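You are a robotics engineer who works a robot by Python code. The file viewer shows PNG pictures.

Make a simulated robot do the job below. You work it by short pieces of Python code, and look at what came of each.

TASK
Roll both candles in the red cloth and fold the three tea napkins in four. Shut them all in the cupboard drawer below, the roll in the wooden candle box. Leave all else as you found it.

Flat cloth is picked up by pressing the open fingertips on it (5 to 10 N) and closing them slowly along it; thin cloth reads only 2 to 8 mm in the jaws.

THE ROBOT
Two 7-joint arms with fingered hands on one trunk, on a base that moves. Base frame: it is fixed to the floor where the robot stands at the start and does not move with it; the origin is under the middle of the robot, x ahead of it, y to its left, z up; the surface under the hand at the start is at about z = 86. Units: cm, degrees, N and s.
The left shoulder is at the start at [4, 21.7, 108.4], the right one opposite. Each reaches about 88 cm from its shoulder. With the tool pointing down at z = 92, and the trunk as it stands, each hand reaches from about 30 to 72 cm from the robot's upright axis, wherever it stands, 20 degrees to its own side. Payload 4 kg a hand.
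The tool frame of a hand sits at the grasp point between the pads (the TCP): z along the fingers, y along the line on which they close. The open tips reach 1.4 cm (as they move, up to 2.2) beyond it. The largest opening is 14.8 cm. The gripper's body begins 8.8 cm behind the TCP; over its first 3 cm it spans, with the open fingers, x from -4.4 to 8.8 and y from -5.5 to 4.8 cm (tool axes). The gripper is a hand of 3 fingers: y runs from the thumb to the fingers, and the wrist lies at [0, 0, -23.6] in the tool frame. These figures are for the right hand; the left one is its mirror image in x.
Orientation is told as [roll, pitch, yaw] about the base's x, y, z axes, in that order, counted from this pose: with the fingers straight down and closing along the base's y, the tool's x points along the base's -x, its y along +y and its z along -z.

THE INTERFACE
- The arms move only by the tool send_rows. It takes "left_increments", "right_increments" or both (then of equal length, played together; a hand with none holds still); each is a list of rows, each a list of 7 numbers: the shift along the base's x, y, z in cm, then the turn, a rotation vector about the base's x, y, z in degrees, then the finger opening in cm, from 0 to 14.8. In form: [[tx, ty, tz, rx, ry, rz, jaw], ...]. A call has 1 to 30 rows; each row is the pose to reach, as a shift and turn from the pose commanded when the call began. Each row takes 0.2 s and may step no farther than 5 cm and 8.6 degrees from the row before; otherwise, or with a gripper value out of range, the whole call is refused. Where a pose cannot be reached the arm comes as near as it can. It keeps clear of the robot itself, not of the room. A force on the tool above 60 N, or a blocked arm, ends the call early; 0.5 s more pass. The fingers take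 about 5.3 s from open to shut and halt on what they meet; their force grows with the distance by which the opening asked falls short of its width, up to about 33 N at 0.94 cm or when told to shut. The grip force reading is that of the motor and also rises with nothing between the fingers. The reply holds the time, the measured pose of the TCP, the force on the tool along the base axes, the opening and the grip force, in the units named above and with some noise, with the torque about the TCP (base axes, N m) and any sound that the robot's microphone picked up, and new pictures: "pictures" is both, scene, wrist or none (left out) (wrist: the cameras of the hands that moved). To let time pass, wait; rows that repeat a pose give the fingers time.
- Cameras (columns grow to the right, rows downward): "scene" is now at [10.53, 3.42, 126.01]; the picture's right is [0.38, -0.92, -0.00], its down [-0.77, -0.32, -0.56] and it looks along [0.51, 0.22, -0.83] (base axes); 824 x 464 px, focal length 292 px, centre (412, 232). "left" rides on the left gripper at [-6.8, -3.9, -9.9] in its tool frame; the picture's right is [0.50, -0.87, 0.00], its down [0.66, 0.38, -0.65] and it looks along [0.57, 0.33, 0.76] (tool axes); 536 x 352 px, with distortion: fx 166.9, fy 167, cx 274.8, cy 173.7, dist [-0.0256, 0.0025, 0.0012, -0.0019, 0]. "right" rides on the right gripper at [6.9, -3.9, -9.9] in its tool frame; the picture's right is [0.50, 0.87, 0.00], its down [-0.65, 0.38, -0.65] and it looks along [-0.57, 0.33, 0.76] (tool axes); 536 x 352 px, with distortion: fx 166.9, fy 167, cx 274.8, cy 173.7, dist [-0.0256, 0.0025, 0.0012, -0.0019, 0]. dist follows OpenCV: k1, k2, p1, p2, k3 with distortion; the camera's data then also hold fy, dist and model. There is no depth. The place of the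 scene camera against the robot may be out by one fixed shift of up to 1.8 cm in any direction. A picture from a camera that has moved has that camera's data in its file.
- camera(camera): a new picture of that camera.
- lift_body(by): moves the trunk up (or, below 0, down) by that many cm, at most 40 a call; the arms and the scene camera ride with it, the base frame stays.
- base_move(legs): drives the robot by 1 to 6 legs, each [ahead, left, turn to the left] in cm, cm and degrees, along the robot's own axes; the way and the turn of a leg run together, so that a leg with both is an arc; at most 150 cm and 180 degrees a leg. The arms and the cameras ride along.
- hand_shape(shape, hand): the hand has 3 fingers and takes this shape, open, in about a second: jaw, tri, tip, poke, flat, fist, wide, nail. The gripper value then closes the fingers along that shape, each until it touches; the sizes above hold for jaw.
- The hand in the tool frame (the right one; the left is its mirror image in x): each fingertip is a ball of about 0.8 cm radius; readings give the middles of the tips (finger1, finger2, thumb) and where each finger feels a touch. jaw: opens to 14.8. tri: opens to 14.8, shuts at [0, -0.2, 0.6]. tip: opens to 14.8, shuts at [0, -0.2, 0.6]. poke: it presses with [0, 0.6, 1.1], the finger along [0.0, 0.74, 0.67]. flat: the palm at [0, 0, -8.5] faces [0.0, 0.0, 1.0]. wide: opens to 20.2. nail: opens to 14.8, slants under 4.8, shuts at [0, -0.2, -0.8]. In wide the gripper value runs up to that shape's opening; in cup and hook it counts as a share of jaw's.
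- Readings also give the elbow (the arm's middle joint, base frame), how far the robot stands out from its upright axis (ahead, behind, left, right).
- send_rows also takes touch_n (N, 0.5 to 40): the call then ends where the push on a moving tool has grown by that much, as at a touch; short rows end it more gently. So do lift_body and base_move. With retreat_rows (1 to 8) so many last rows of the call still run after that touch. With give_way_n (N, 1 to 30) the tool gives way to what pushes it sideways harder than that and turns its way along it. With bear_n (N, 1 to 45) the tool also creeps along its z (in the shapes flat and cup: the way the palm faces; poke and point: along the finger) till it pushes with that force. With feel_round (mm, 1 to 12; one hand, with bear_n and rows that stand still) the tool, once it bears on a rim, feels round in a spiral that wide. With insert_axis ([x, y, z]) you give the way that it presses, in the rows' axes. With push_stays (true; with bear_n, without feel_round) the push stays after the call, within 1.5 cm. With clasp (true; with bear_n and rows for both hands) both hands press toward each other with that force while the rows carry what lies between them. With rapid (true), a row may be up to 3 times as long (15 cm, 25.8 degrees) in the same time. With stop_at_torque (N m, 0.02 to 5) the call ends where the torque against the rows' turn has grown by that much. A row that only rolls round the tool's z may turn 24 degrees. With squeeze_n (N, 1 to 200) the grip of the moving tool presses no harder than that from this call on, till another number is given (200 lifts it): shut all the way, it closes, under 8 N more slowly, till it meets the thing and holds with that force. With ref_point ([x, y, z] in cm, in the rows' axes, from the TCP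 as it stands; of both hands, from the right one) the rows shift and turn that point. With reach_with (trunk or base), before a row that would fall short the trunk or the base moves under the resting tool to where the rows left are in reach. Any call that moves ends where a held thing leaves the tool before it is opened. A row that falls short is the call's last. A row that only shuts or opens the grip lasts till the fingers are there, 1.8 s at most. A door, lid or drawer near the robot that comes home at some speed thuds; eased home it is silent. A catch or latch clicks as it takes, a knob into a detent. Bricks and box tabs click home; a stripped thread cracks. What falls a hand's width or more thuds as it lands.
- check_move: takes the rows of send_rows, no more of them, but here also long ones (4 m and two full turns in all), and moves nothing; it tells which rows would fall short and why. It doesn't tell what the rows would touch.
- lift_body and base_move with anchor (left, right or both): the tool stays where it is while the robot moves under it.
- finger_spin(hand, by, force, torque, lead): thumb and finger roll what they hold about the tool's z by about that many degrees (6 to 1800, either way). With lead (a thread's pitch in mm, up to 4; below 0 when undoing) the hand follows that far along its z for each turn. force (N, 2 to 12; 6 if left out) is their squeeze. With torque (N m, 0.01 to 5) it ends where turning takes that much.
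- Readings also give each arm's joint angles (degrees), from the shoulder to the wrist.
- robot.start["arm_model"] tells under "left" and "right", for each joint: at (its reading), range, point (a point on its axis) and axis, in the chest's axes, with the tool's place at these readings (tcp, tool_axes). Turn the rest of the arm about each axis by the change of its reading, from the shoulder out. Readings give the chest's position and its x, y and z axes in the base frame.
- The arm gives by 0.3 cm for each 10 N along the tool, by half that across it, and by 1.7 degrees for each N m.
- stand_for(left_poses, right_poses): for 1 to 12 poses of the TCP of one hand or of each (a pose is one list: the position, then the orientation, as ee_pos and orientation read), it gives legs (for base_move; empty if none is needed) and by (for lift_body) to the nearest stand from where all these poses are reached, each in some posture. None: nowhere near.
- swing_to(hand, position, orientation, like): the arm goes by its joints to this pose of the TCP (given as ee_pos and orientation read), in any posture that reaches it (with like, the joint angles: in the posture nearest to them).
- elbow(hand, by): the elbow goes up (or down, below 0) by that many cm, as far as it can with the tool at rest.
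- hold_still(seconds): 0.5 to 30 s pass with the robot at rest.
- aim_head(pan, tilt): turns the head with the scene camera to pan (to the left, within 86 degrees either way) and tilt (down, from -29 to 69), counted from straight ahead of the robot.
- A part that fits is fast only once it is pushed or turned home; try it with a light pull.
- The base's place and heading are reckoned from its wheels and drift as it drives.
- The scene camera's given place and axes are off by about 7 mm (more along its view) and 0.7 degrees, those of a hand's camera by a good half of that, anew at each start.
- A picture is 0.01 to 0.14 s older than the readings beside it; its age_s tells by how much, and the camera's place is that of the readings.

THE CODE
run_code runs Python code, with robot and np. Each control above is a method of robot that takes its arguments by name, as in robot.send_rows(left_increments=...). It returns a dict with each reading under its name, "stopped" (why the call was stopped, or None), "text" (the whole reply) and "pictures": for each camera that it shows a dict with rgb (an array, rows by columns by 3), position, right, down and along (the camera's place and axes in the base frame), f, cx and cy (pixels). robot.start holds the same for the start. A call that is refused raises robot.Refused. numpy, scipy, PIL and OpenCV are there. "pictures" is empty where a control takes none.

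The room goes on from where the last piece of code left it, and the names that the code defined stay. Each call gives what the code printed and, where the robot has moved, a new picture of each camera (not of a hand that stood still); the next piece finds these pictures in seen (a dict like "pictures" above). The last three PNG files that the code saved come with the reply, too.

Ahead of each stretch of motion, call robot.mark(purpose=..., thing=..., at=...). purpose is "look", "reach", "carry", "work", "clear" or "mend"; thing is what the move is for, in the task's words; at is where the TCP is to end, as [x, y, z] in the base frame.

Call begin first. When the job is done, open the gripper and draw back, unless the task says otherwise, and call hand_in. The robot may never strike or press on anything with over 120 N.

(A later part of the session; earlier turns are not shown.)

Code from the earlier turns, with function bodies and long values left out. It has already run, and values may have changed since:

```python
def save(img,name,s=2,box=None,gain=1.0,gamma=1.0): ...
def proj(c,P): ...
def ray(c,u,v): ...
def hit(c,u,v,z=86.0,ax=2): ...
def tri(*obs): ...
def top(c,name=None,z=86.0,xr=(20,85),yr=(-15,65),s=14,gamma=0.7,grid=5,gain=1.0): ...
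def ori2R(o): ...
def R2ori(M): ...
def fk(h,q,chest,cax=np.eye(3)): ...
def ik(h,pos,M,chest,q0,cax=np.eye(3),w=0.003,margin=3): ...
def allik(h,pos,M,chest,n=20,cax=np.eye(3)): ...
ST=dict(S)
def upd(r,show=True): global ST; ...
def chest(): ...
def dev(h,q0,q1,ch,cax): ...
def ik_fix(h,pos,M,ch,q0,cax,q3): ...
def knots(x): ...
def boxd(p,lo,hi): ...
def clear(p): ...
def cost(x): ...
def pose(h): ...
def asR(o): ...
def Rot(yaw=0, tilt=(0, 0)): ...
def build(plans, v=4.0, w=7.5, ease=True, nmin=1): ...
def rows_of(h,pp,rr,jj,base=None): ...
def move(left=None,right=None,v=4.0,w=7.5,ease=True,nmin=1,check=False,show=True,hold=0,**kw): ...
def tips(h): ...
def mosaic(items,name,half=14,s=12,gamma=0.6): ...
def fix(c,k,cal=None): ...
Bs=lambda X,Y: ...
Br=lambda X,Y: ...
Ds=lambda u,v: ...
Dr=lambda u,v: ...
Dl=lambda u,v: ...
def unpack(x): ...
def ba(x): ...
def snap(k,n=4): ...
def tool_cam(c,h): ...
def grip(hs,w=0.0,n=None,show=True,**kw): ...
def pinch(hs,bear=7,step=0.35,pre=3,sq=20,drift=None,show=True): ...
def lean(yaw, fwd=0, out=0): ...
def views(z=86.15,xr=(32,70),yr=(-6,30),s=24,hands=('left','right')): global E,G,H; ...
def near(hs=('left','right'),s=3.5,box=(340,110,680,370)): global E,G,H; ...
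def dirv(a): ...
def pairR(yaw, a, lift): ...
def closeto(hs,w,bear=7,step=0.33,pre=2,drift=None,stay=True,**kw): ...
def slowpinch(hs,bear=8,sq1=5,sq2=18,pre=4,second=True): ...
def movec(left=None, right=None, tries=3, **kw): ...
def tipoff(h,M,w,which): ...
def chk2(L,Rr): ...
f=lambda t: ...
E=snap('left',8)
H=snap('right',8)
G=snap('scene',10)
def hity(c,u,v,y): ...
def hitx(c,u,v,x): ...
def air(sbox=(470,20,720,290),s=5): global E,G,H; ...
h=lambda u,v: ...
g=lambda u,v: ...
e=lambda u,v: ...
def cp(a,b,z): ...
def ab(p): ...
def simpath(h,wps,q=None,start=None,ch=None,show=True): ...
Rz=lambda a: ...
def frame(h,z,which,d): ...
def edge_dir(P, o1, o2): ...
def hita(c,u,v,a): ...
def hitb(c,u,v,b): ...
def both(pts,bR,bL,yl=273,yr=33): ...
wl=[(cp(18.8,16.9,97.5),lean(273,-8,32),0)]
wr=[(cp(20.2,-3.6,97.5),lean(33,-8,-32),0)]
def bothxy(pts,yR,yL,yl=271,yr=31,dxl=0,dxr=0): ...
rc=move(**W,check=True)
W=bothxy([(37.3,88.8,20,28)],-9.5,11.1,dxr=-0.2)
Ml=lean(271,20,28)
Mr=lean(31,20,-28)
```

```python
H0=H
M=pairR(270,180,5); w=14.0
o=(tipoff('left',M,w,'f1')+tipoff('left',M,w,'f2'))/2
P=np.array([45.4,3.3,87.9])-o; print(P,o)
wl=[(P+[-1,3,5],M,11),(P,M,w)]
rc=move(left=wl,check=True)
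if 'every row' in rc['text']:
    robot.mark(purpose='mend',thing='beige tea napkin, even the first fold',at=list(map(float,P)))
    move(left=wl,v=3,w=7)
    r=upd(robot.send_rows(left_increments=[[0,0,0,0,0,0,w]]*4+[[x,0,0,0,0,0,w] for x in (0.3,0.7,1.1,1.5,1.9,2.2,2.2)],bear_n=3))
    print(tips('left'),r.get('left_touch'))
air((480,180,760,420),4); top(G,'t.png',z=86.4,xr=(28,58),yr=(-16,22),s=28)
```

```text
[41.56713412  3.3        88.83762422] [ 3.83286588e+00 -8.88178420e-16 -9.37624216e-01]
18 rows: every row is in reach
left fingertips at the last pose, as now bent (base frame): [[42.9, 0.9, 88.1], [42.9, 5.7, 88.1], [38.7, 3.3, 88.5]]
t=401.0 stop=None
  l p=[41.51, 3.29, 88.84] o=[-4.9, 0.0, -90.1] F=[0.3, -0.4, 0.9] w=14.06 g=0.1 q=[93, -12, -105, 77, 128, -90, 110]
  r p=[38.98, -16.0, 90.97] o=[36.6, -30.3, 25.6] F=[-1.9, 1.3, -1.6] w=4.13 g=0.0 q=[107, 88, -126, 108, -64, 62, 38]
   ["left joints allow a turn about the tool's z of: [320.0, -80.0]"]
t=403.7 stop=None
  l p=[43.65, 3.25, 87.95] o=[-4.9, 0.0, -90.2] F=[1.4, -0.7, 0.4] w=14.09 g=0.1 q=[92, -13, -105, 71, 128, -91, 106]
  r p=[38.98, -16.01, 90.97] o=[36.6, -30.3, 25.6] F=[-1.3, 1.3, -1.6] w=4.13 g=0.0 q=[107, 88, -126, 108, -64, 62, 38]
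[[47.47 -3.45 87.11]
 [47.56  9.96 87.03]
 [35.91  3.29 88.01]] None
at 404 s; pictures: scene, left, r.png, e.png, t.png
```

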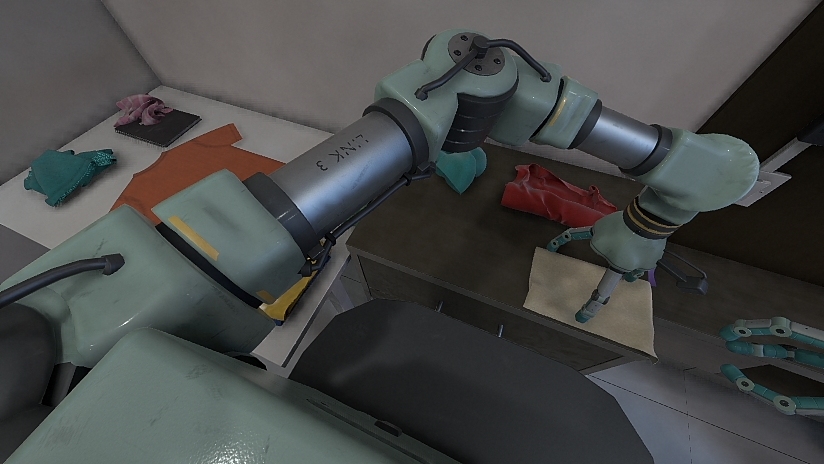

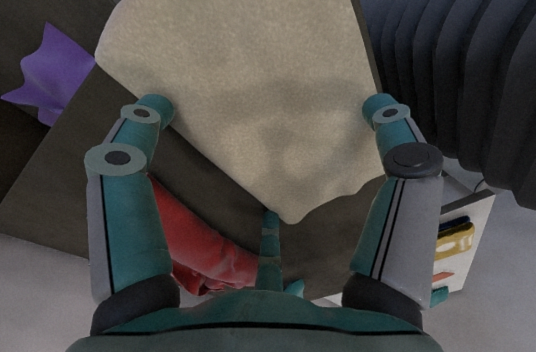

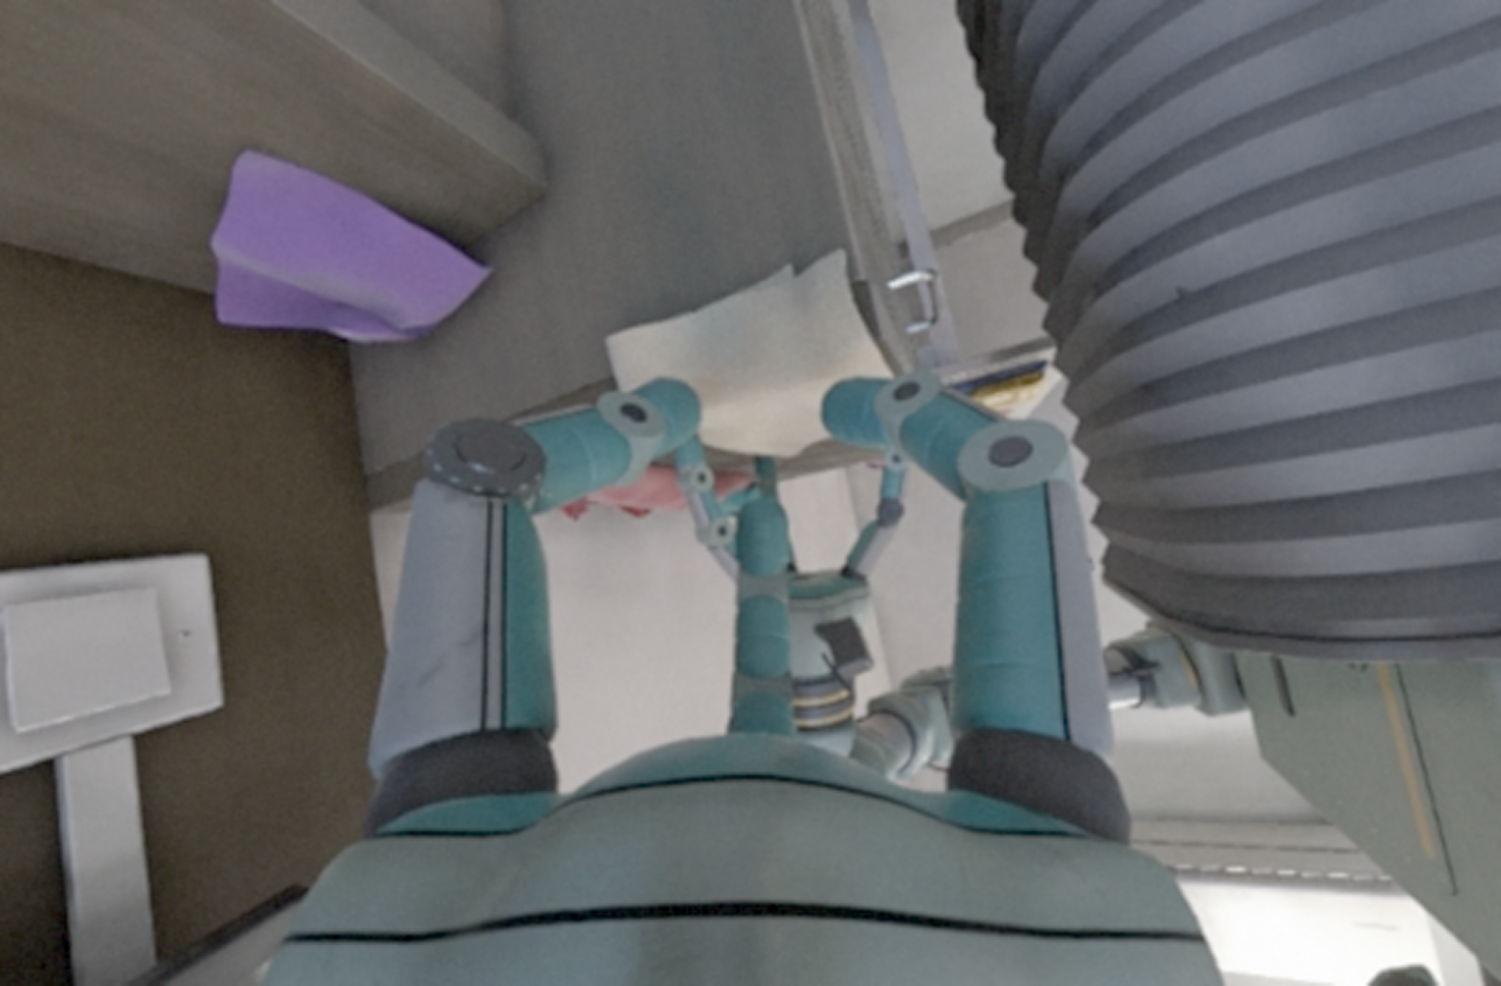

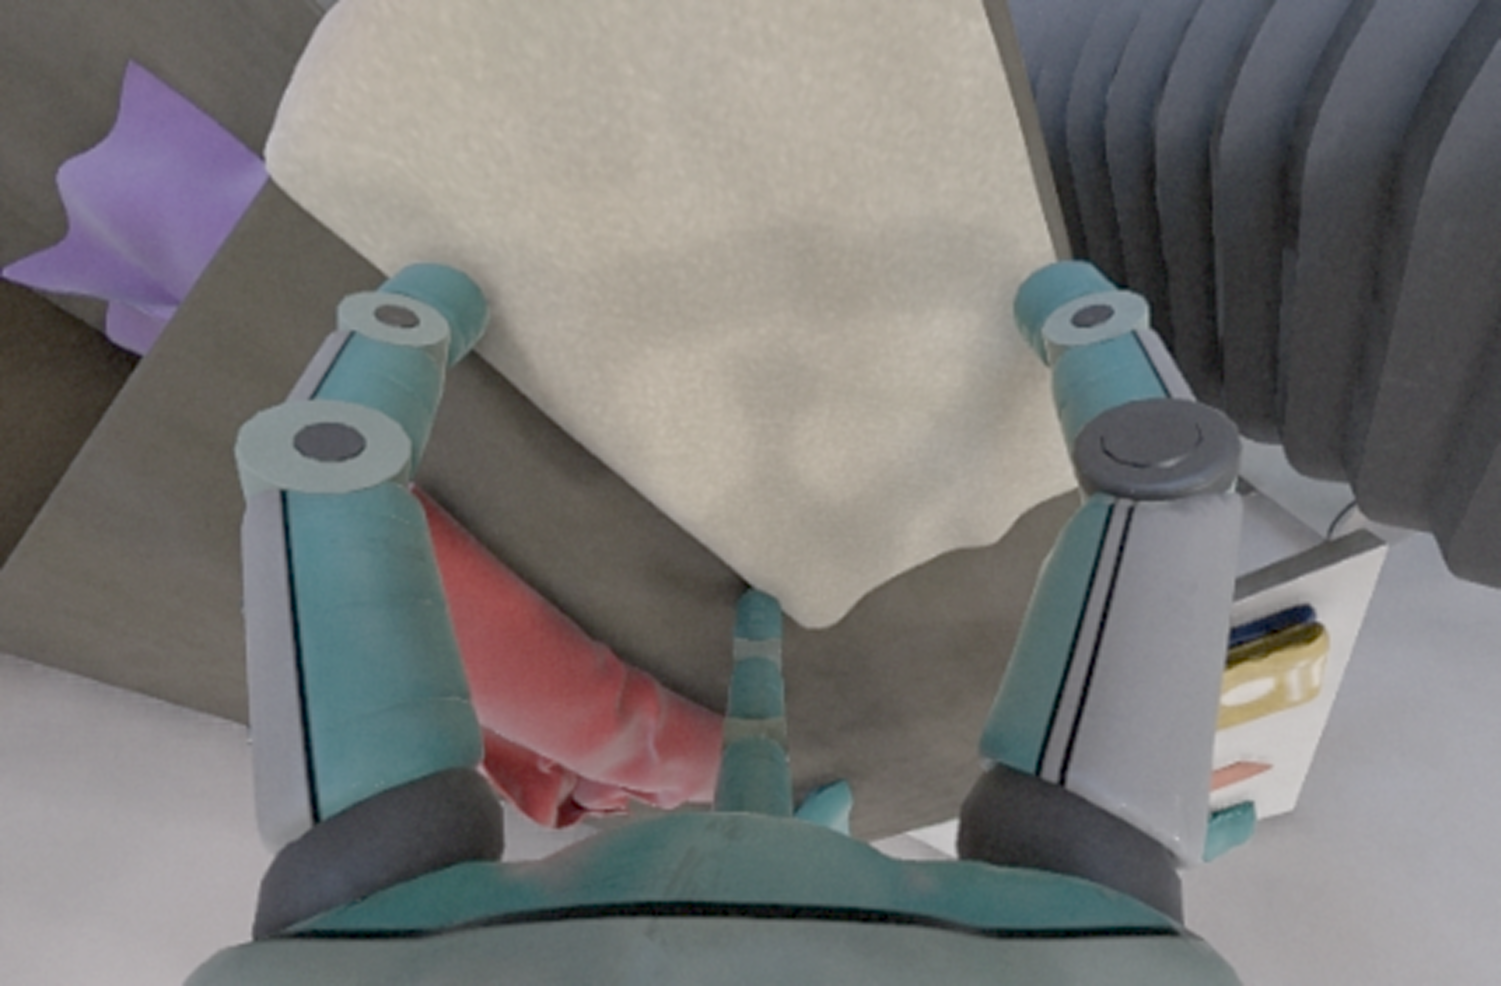

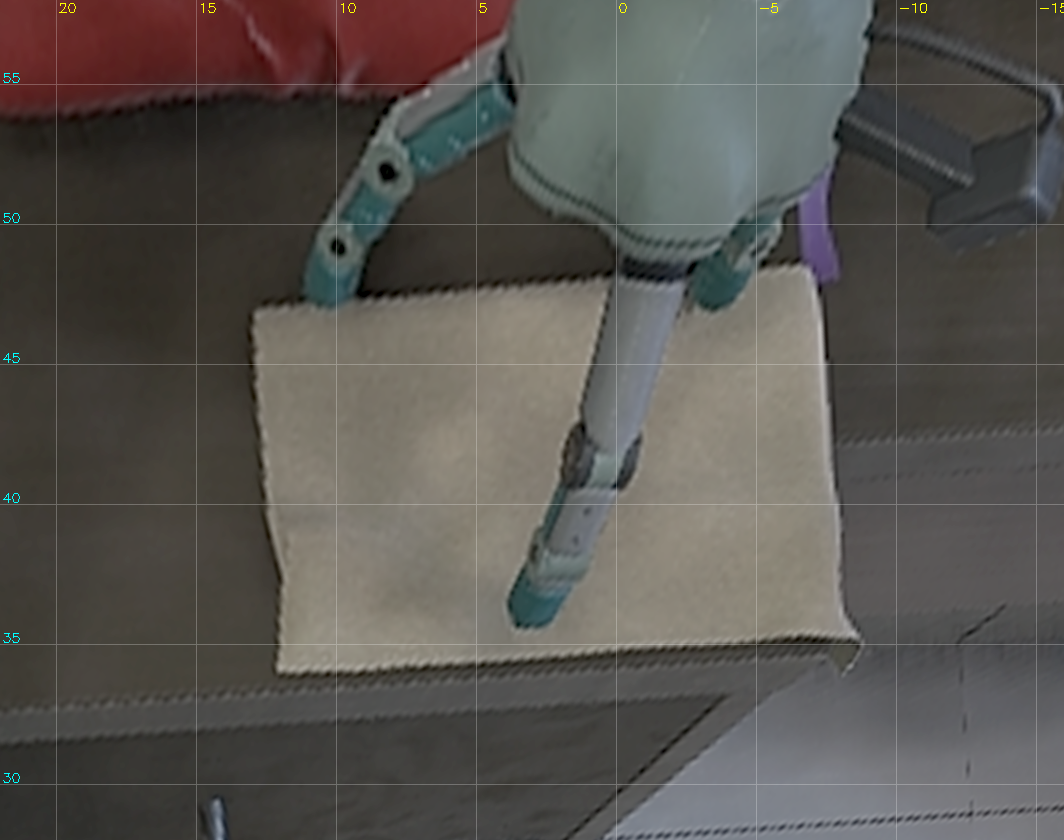

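```python
uv=proj(G,np.array([33.9,-8.2,86.4])); print(uv)
p,res=tri((G,*uv),(H,842/2.8,250/2.8)); print(ab(p),res)
for name,uv in dict(far=(608,338),mid=(700,310),mid2=(750,288),low=(793,265),near=(842,250)).items():
    print(name,[ab(hitb(H,uv[0]/2.8,uv[1]/2.8,b)) for b in (-0.5,-1,-1.5,-2)])
print('slab',[ab(hit(H,u/2.8,v/2.8,86.1)) for u,v in ((375,515),(500,470))],[ab(hitb(H,u/2.8,v/2.8,0)) for u,v in ((368,480),(560,397),(865,282))])
save(H,'r.png',8,box=(200,70,340,180),gamma=0.6)
simpath('right',[(cp(7,-6,84),lean(3,0,-78)),(cp(7,-2,86),lean(3,0,-75)),(cp(7,5,94),lean(3,0,-35)),(cp(7,11,94),lean(3,0,0)),(cp(7,16.5,89),lean(3,0,35))])
```

```text
[653.53181171 364.54831277]
[ 1.   -3.26 82.55] [0.03 0.03]
far [array([14.87, -0.5 , 80.58]), array([14.49, -1.  , 80.86]), array([14.1 , -1.5 , 81.15]), array([13.72, -2.  , 81.43])]
mid [array([ 8.94, -0.5 , 81.13]), array([ 8.7 , -1.  , 81.41]), array([ 8.46, -1.5 , 81.68]), array([ 8.22, -2.  , 81.95])]
mid2 [array([ 6.05, -0.5 , 81.06]), array([ 5.88, -1.  , 81.34]), array([ 5.71, -1.5 , 81.61]), array([ 5.54, -2.  , 81.89])]
low [array([ 3.72, -0.5 , 80.81]), array([ 3.6 , -1.  , 81.09]), array([ 3.49, -1.5 , 81.37]), array([ 3.37, -2.  , 81.65])]
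near [array([ 1.36, -0.5 , 81.04]), array([ 1.3 , -1.  , 81.32]), array([ 1.24, -1.5 , 81.59]), array([ 1.18, -2.  , 81.87])]
slab [array([38.35, -0.57, 86.1 ]), array([23.8, -1.3, 86.1])] [array([39.74, -0.  , 83.12]), array([19.48,  0.  , 82.56]), array([ 0.74,  0.  , 82.63])]
r [ 41.9 -12.9  84. ] q [  72.   62. -125.   68.  -20.   95.   12.] err 0.00 elb [ 25. -35. 110.] wr [ 43. -36.  89.]
r [41.7 -8.9 86. ] q [  78.   65. -126.   81.  -18.   79.   23.] err 0.00 elb [ 24. -36. 112.] wr [ 43. -32.  92.]
r [41.3 -1.9 94. ] q [ 123.   57. -144.  118.  -61.   43.  107.] err 0.00 elb [ 26. -34. 127.] wr [ 42. -15. 113.]
r [41.   4.1 94. ] q [ 128.   21. -144.  122.  -84.   51.  152.] err 0.00 elb [ 34. -15. 137.] wr [ 41.   4. 118.]
r [40.7  9.6 89. ] q [ 117.  -14. -144.  101.  -84.   78.  154.] err 0.00 elb [ 36.   7. 131.] wr [ 40.  23. 108.]
at 404 s; pictures: r.png
```

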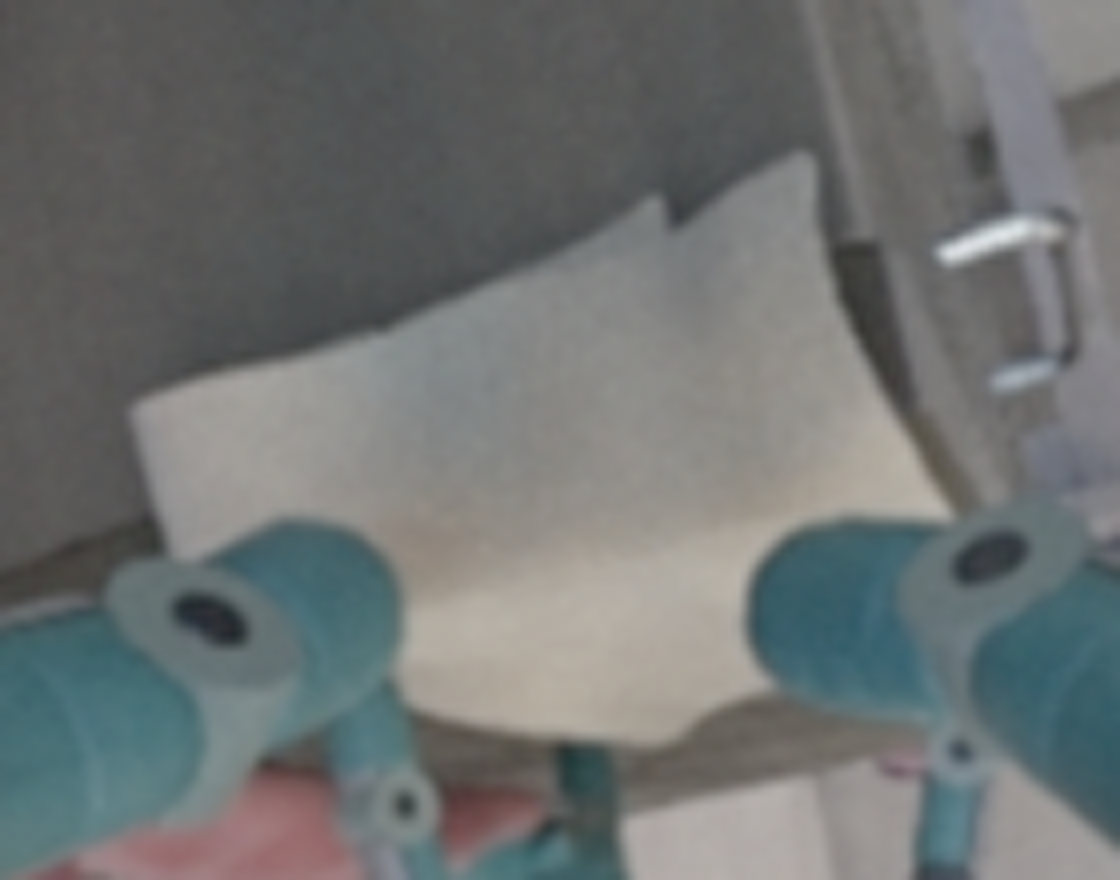

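```python
pl,Ml=pose('left')
Mh=lean(3.2,0,-87)
wl=[(pl+[0,1,4],Ml,13),((43,20,99),lean(270,0,25),9),((44,36,100),lean(270,0,50),6)]
wr=[((39.5,-15.8,90),lean(26,10,-52),5),((41,-14.5,87.5),lean(14,5,-70),7),(cp(7.6,-5.0,85.2),Mh,9)]
rc=move(left=wl,right=wr,check=True)
if 'every row' in rc['text']:
    robot.mark(purpose='reach',thing='overhanging end of the beige tea napkin',at=list(map(float,wr[-1][0])))
    move(left=wl,right=wr,v=3.5,w=6,hold=1)
air((480,180,824,440),3); print([ab(t) for t in tips('right')])
```

```text
15 rows: every row is in reach
left fingertips at the last pose, as now bent (base frame): [[47.8, 31.3, 104.9], [48.1, 40.0, 94.7], [36.2, 35.4, 99.3]]
right fingertips at the last pose, as now bent (base frame): [[40.1, -11.4, 86.6], [44.8, -11.2, 86.6], [42.5, -11.4, 82.4]]
t=408.2 stop=None
  l p=[43.97, 36.02, 99.99] o=[3.7, -49.8, -91.8] F=[0.1, -1.1, 2.7] w=5.86 g=0.0 q=[76, 60, -74, 107, 142, -71, 53]
  r p=[42.48, -11.85, 85.19] o=[87.0, 0.0, 3.2] F=[-2.4, 1.7, -0.8] w=8.81 g=0.1 q=[67, 59, -122, 63, -19, 105, 4]
   ["left joints allow a turn about the tool's z of: [290.0, -150.0]", "right joints allow a turn about the tool's z of: [180.0, -190.0]"]
[array([ 3.15, -4.18, 87.82]), array([12.15, -4.33, 87.82]), array([ 7.59, -4.68, 79.9 ])]
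at 408 s; pictures: scene, right, left, s.png, r.png, e.png
```

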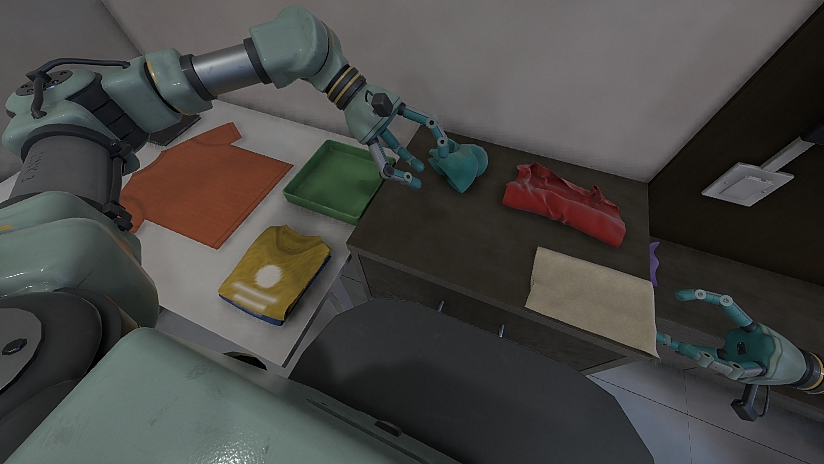

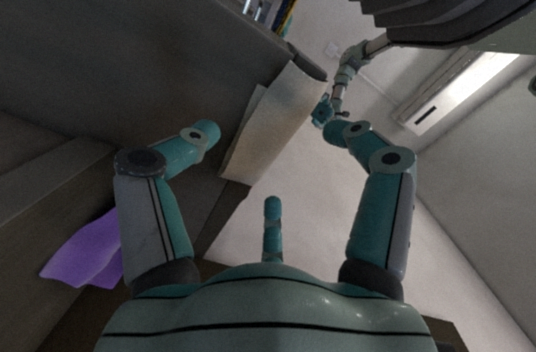

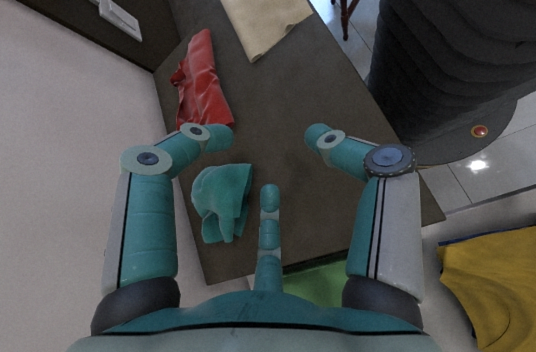

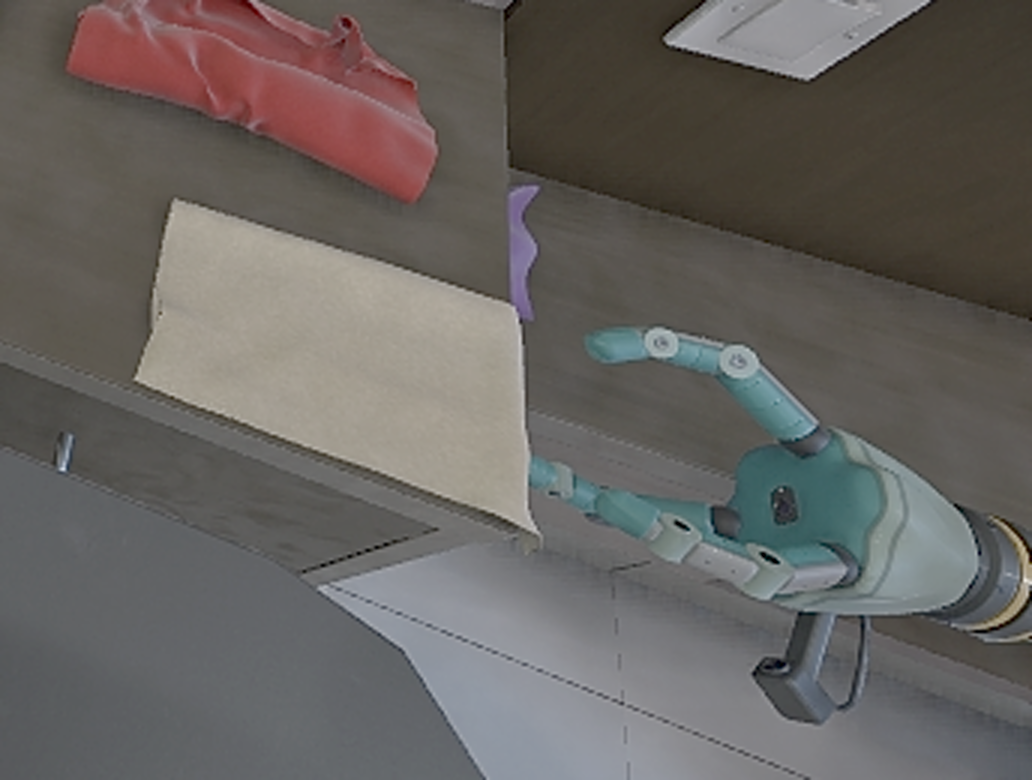

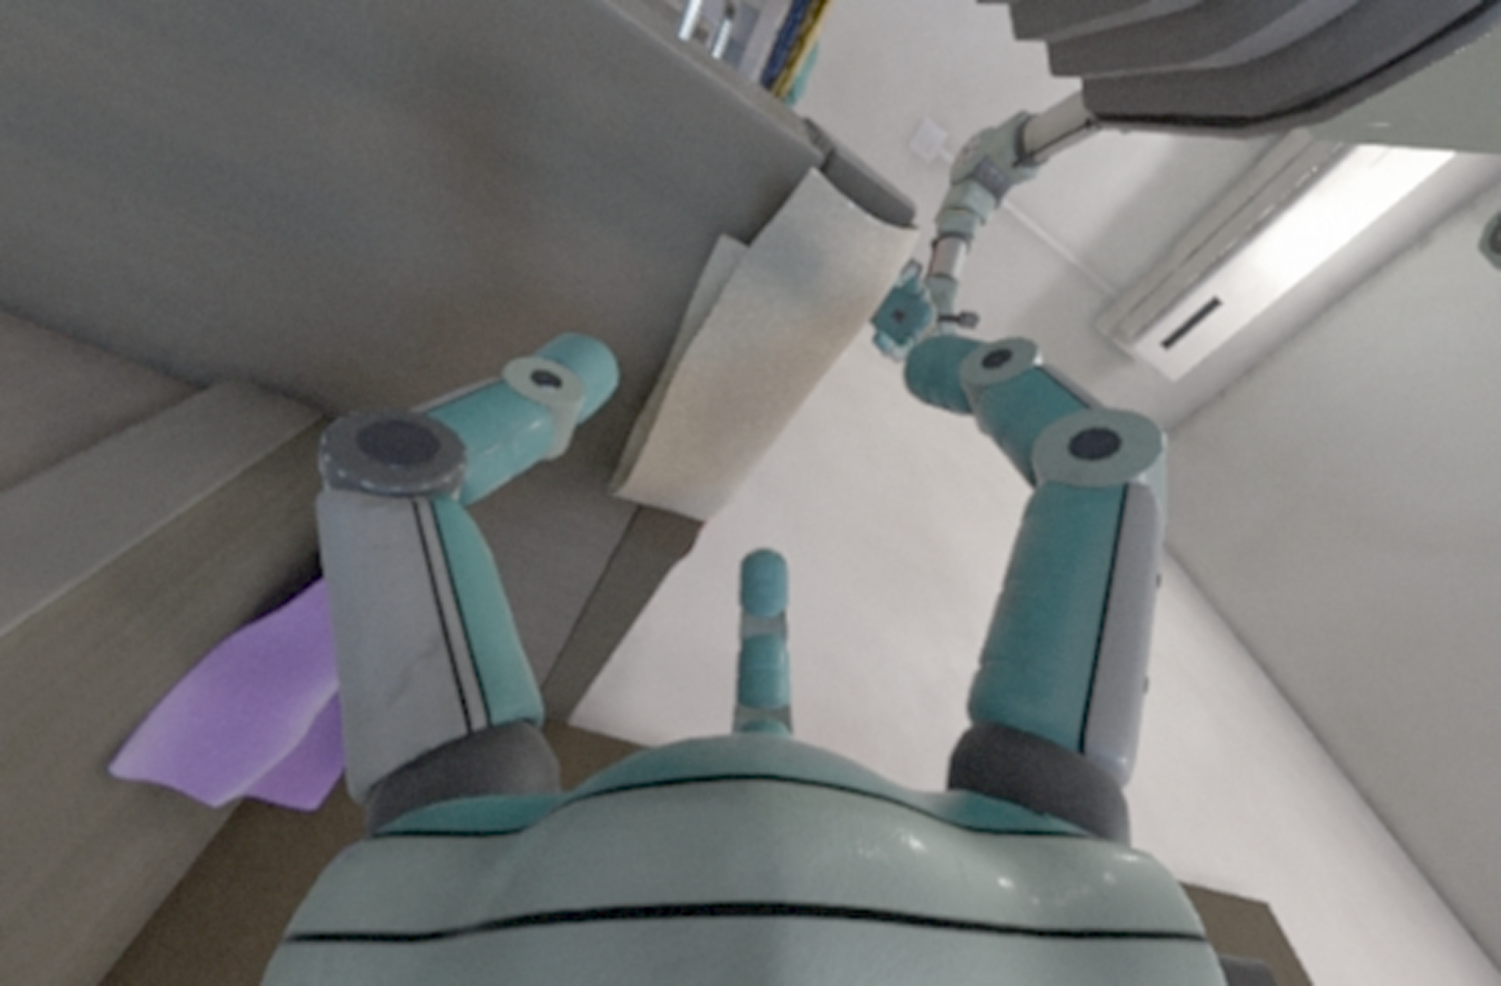

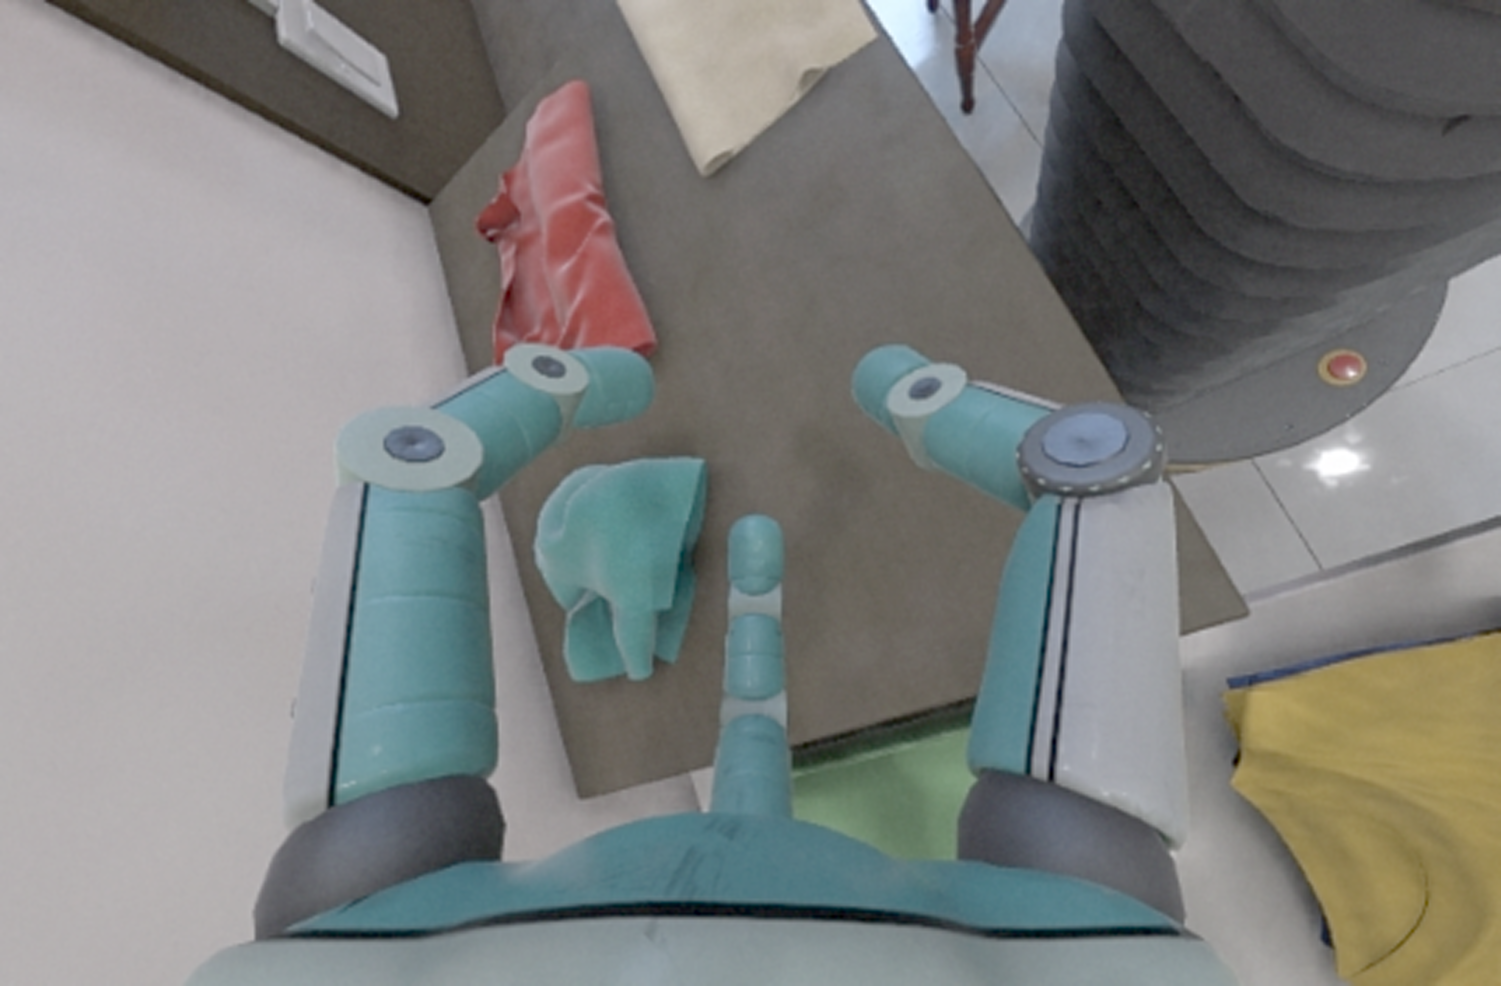

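```python
k=1/2.8
for name,u0,u1 in [('near upper',(842,250),(815,168)),('near lower',(793,265),(724,235)),('far',(608,338),(615,492)),('slab low corner',(865,282),(833,150))]:
    p,res=tri((H0,u0[0]*k,u0[1]*k),(H,u1[0]*k,u1[1]*k)); print(name,ab(p),res)
for uv in [(690,305),(665,365),(640,420)]:
    print([ab(hitb(H,uv[0]*k,uv[1]*k,b)) for b in (-1,-2)])
print([ab(hit(H,u*k,v*k,86.1)) for u,v in ((570,720),(690,555),(915,222))],[ab(hit(H,u*k,v*k,82.7)) for u,v in ((545,695),(640,507),(833,150))])
```

```text
near upper [ 0.93 -3.36 82.6 ] [0.06 0.06]
near lower [ 3.46 -1.62 81.43] [0.02 0.02]
far [13.22 -2.47 81.75] [0.08 0.08]
slab low corner [ 0.52 -0.83 82.99] [0.12 0.12]
[array([ 5.92, -1.  , 81.39]), array([ 5.54, -2.  , 81.4 ])]
[array([ 8.19, -1.  , 81.47]), array([ 7.65, -2.  , 81.48])]
[array([10.69, -1.  , 81.48]), array([ 9.98, -2.  , 81.49])]
[array([40.91,  0.61, 86.1 ]), array([16.77, -0.65, 86.1 ]), array([ 0.64, -0.12, 86.1 ])] [array([22.11, -6.23, 82.7 ]), array([11.84, -3.99, 82.7 ]), array([ 0.39, -3.93, 82.7 ])]
at 408 s; pictures: none, as the robot has not moved
```

```python
robot.mark(purpose='reach',thing='overhanging end of the beige tea napkin',at=list(map(float,cp(7.6,-3,87.3))))
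r=move(right=[(cp(7.6,-1.55,85.4),Mh,9)],v=1.0,touch_n=3)
b0=ab(pose('right')[0])[1]-(0.25 if r['stopped'] else 0); print(b0)
move(right=[(cp(7.6,b0-0.05,86.4),Mh,5.2),(cp(7.6,-2.7,87.2),lean(3.2,0,-82),2.6)],v=1.0,hold=1)
print([ab(t) for t in tips('right')])
air((560,240,760,400),5); save(H,'r.png',5,box=(170,40,390,220),gamma=0.6)
```

```text
t=410.4 stop=stopped in row 5 (right hand): the force on the tool changed by as much as was asked; the commanded pose now lies on the row's line, as far along as the tool got
  l p=[44.01, 36.03, 99.98] o=[3.7, -49.9, -91.7] F=[0.6, -1.5, 3.0] w=5.86 g=0.1 q=[76, 60, -74, 107, 142, -71, 53]
  r p=[42.34, -8.82, 85.46] o=[86.8, 0.0, 3.2] F=[-2.4, 0.0, -1.4] w=8.86 g=0.0 q=[68, 59, -122, 70, -15, 96, 8]
   ["right joints allow a turn about the tool's z of: [170.0, -200.0]", "stopped in row 5 (right hand): the force on the tool changed by as much as was asked; the commanded pose now lies on the row's line, as far along as the tool got"]
-2.2
t=413.7 stop=None
  l p=[44.02, 35.99, 99.99] o=[3.7, -49.9, -91.7] F=[0.5, -1.6, 3.0] w=5.86 g=0.1 q=[76, 60, -74, 107, 142, -71, 53]
  r p=[42.26, -9.6, 87.17] o=[82.6, 0.2, 3.1] F=[-2.2, 1.2, -1.4] w=2.47 g=0.1 q=[74, 63, -123, 75, -17, 90, 15]
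   ["right joints allow a turn about the tool's z of: [160.0, -210.0]"]
[array([ 5.92, -2.12, 87.97]), array([ 9.08, -2.16, 88.09]), array([ 7.52, -2.37, 85.13])]
at 414 s; pictures: scene, right, s.png, e.png, r.png
```

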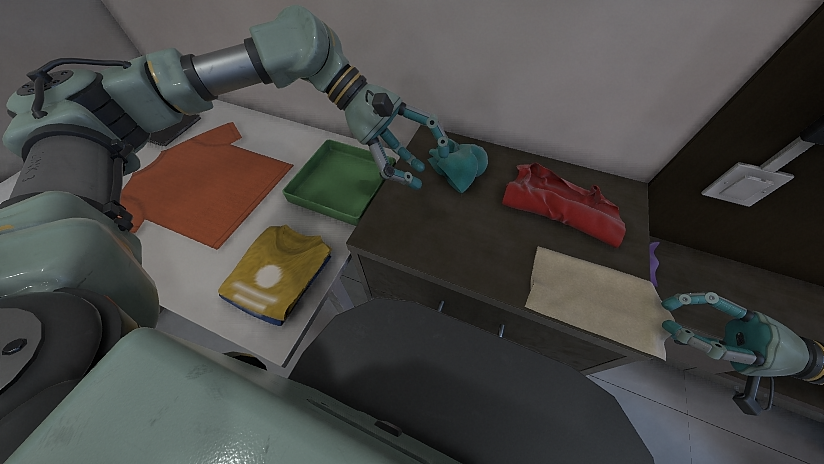

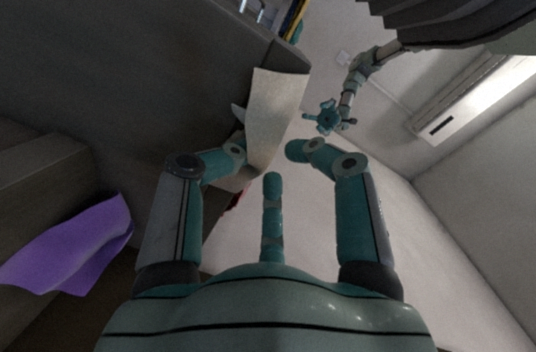

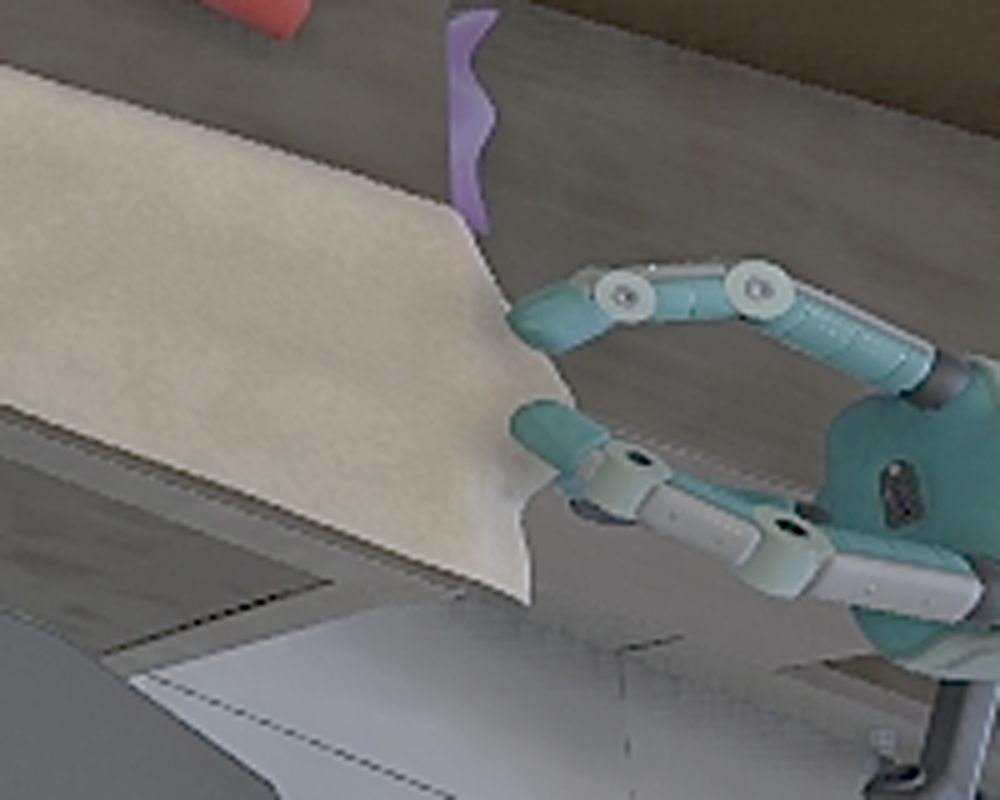

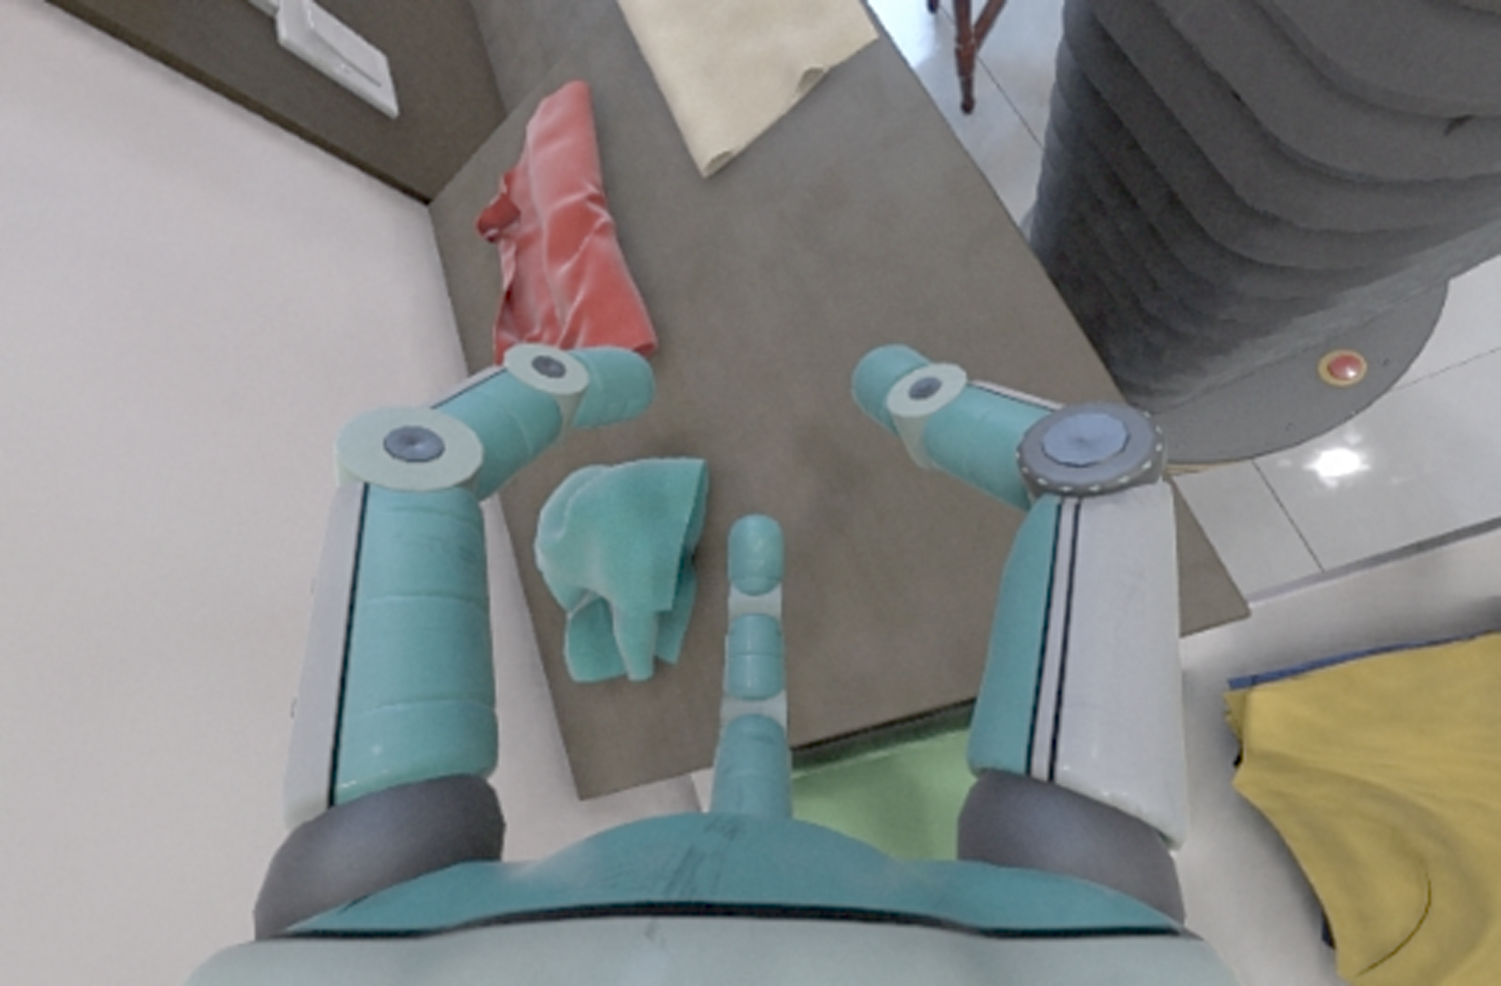

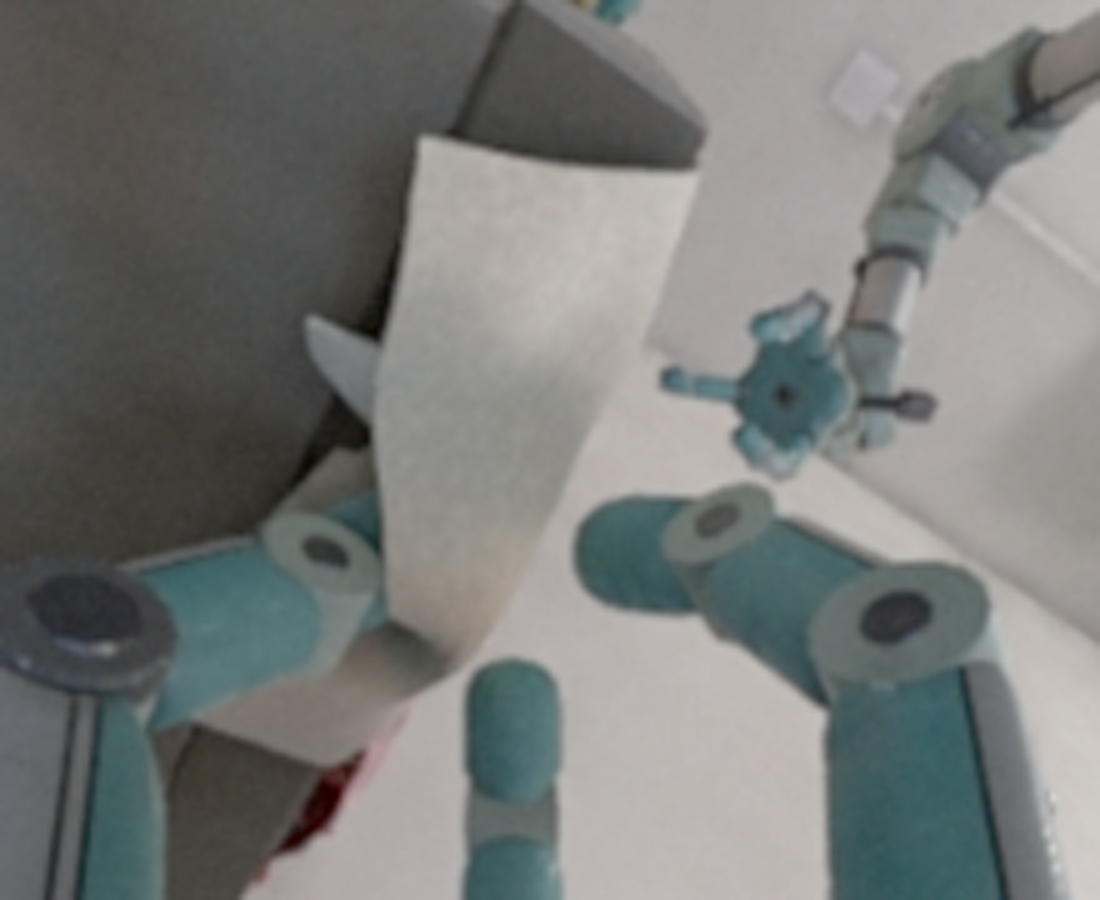

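```python
H=snap('right',8)
save(H,'r.png',11,box=(195,90,290,200),gamma=0.45)
for t in tips('right'): print(proj(H,t), (proj(H,t)-[195,90])*11)
for a in (3,5,7.5,10,13):
    print(a,[((proj(H,cp(a,-0.6,z))-[195,90])*11).round() for z in (82.9,86.1)])
```

```text
[292.27660741 154.48901736] [1070.04268153  709.37919101]
[273.84364859 181.03452602] [ 867.28013446 1001.3797862 ]
[250.98686089 153.56331545] [615.85546978 699.19646991]
3 [array([ 659., -124.]), array([1081.,  149.])]
5 [array([536., 155.]), array([930., 392.])]
7.5 [array([409., 444.]), array([772., 645.])]
10 [array([305., 682.]), array([641., 856.])]
13 [array([203., 918.]), array([ 512., 1066.])]
at 414 s; pictures: r.png
```

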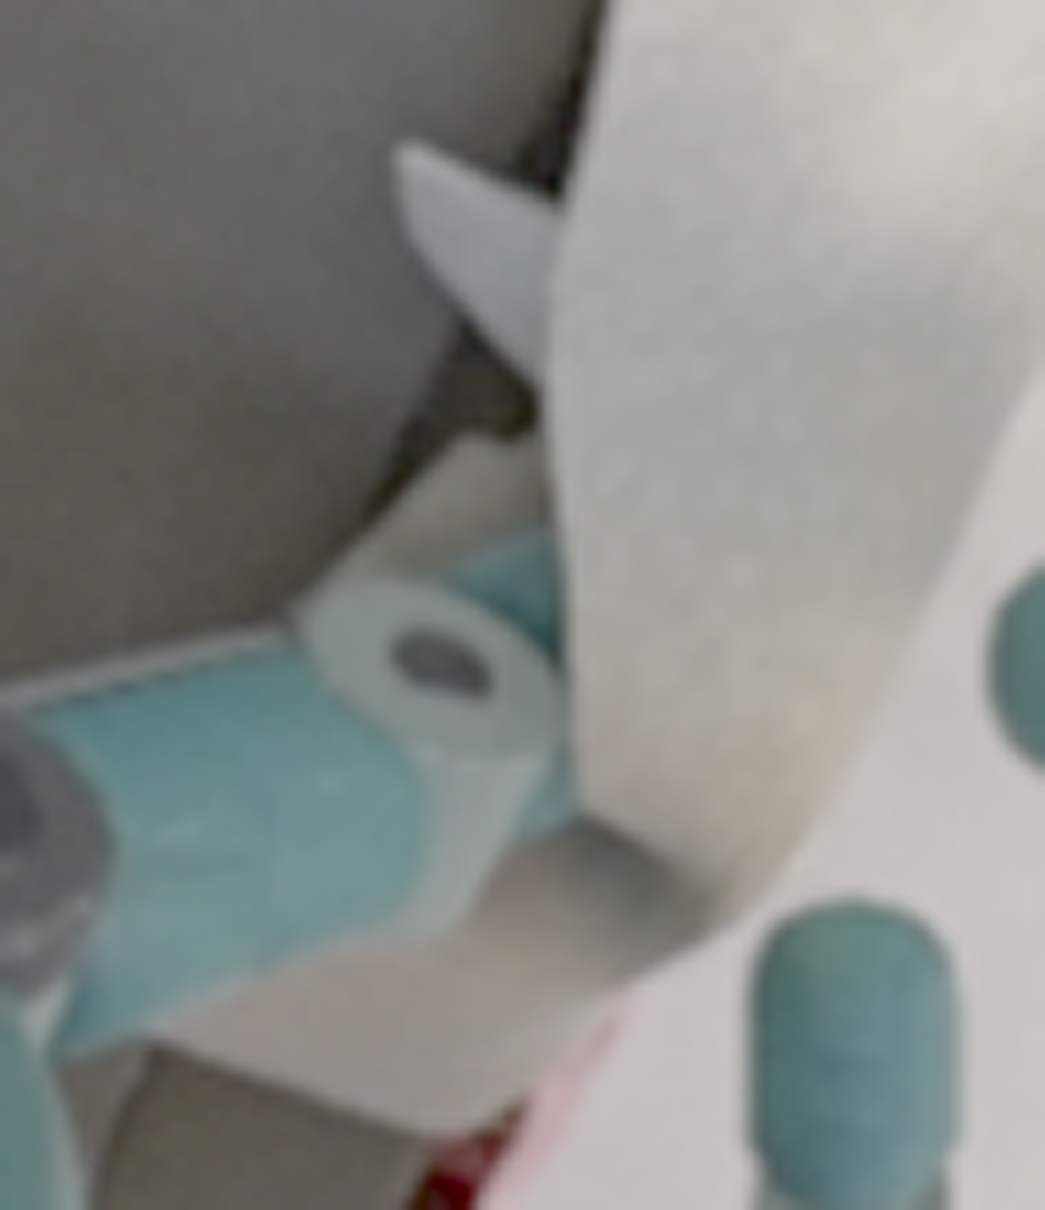

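```python
grip('right',0,n=2,squeeze_n=16); print(ST['right_fingertips'])
def flip(pts,a):
    out=[]
    for b,z,o in pts:
        M=lean(3.2,0,o); out.append((cp(a,b,z)-0.7*M[:,2],M,0))
    return out
w1=flip([(0,91,-58),(3.5,94,-28),(7.5,95,-2)],7.6); w2=flip([(11.5,93.3,17),(14.5,90.8,29),(15.8,88.8,35)],7.6)
rc=move(right=w1+w2,check=True)
if 'every row' in rc['text'] and ST['right_gripper_force']>12:
    robot.mark(purpose='work',thing='beige tea napkin, second fold',at=list(map(float,w2[-1][0])))
    movec(right=w1,v=1.5,w=6.5,hold=1)
air((480,180,760,420),4); save(E,'e.png',6,box=(170,0,350,110),gamma=0.7)
```

```text
t=415.8 stop=None
  l p=[44.02, 35.99, 99.99] o=[3.7, -49.9, -91.7] F=[0.6, -1.5, 3.1] w=5.86 g=0.0 q=[76, 60, -74, 107, 142, -71, 53]
  r p=[42.26, -9.6, 87.17] o=[82.6, 0.2, 3.1] F=[-2.2, 1.1, -1.5] w=0.0 g=15.7 q=[74, 63, -123, 75, -17, 90, 15]
[[0.24, 0.65, 0.52], [-0.75, 0.73, 0.76], [-0.04, -0.7, 0.72]]
18 rows: every row is in reach
right fingertips at the last pose, as now bent (base frame): [[41.1, 9.5, 88.5], [42.1, 9.5, 88.4], [41.4, 8.3, 89.2]]
t=420.0 stop=None
  l p=[44.01, 36.09, 99.97] o=[3.7, -49.9, -91.7] F=[0.8, -0.4, 2.7] w=5.86 g=0.0 q=[76, 60, -74, 107, 142, -71, 53]
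  r p=[41.79, 0.59, 95.67] o=[1.9, 0.0, 3.4] F=[0.1, -0.3, 0.4] w=0.0 g=15.9 q=[119, 39, -125, 122, -99, 74, 142]
   ["right joints allow a turn about the tool's z of: [30.0, -310.0]"]
at 420 s; pictures: scene, right, s.png, r.png, e.png
```

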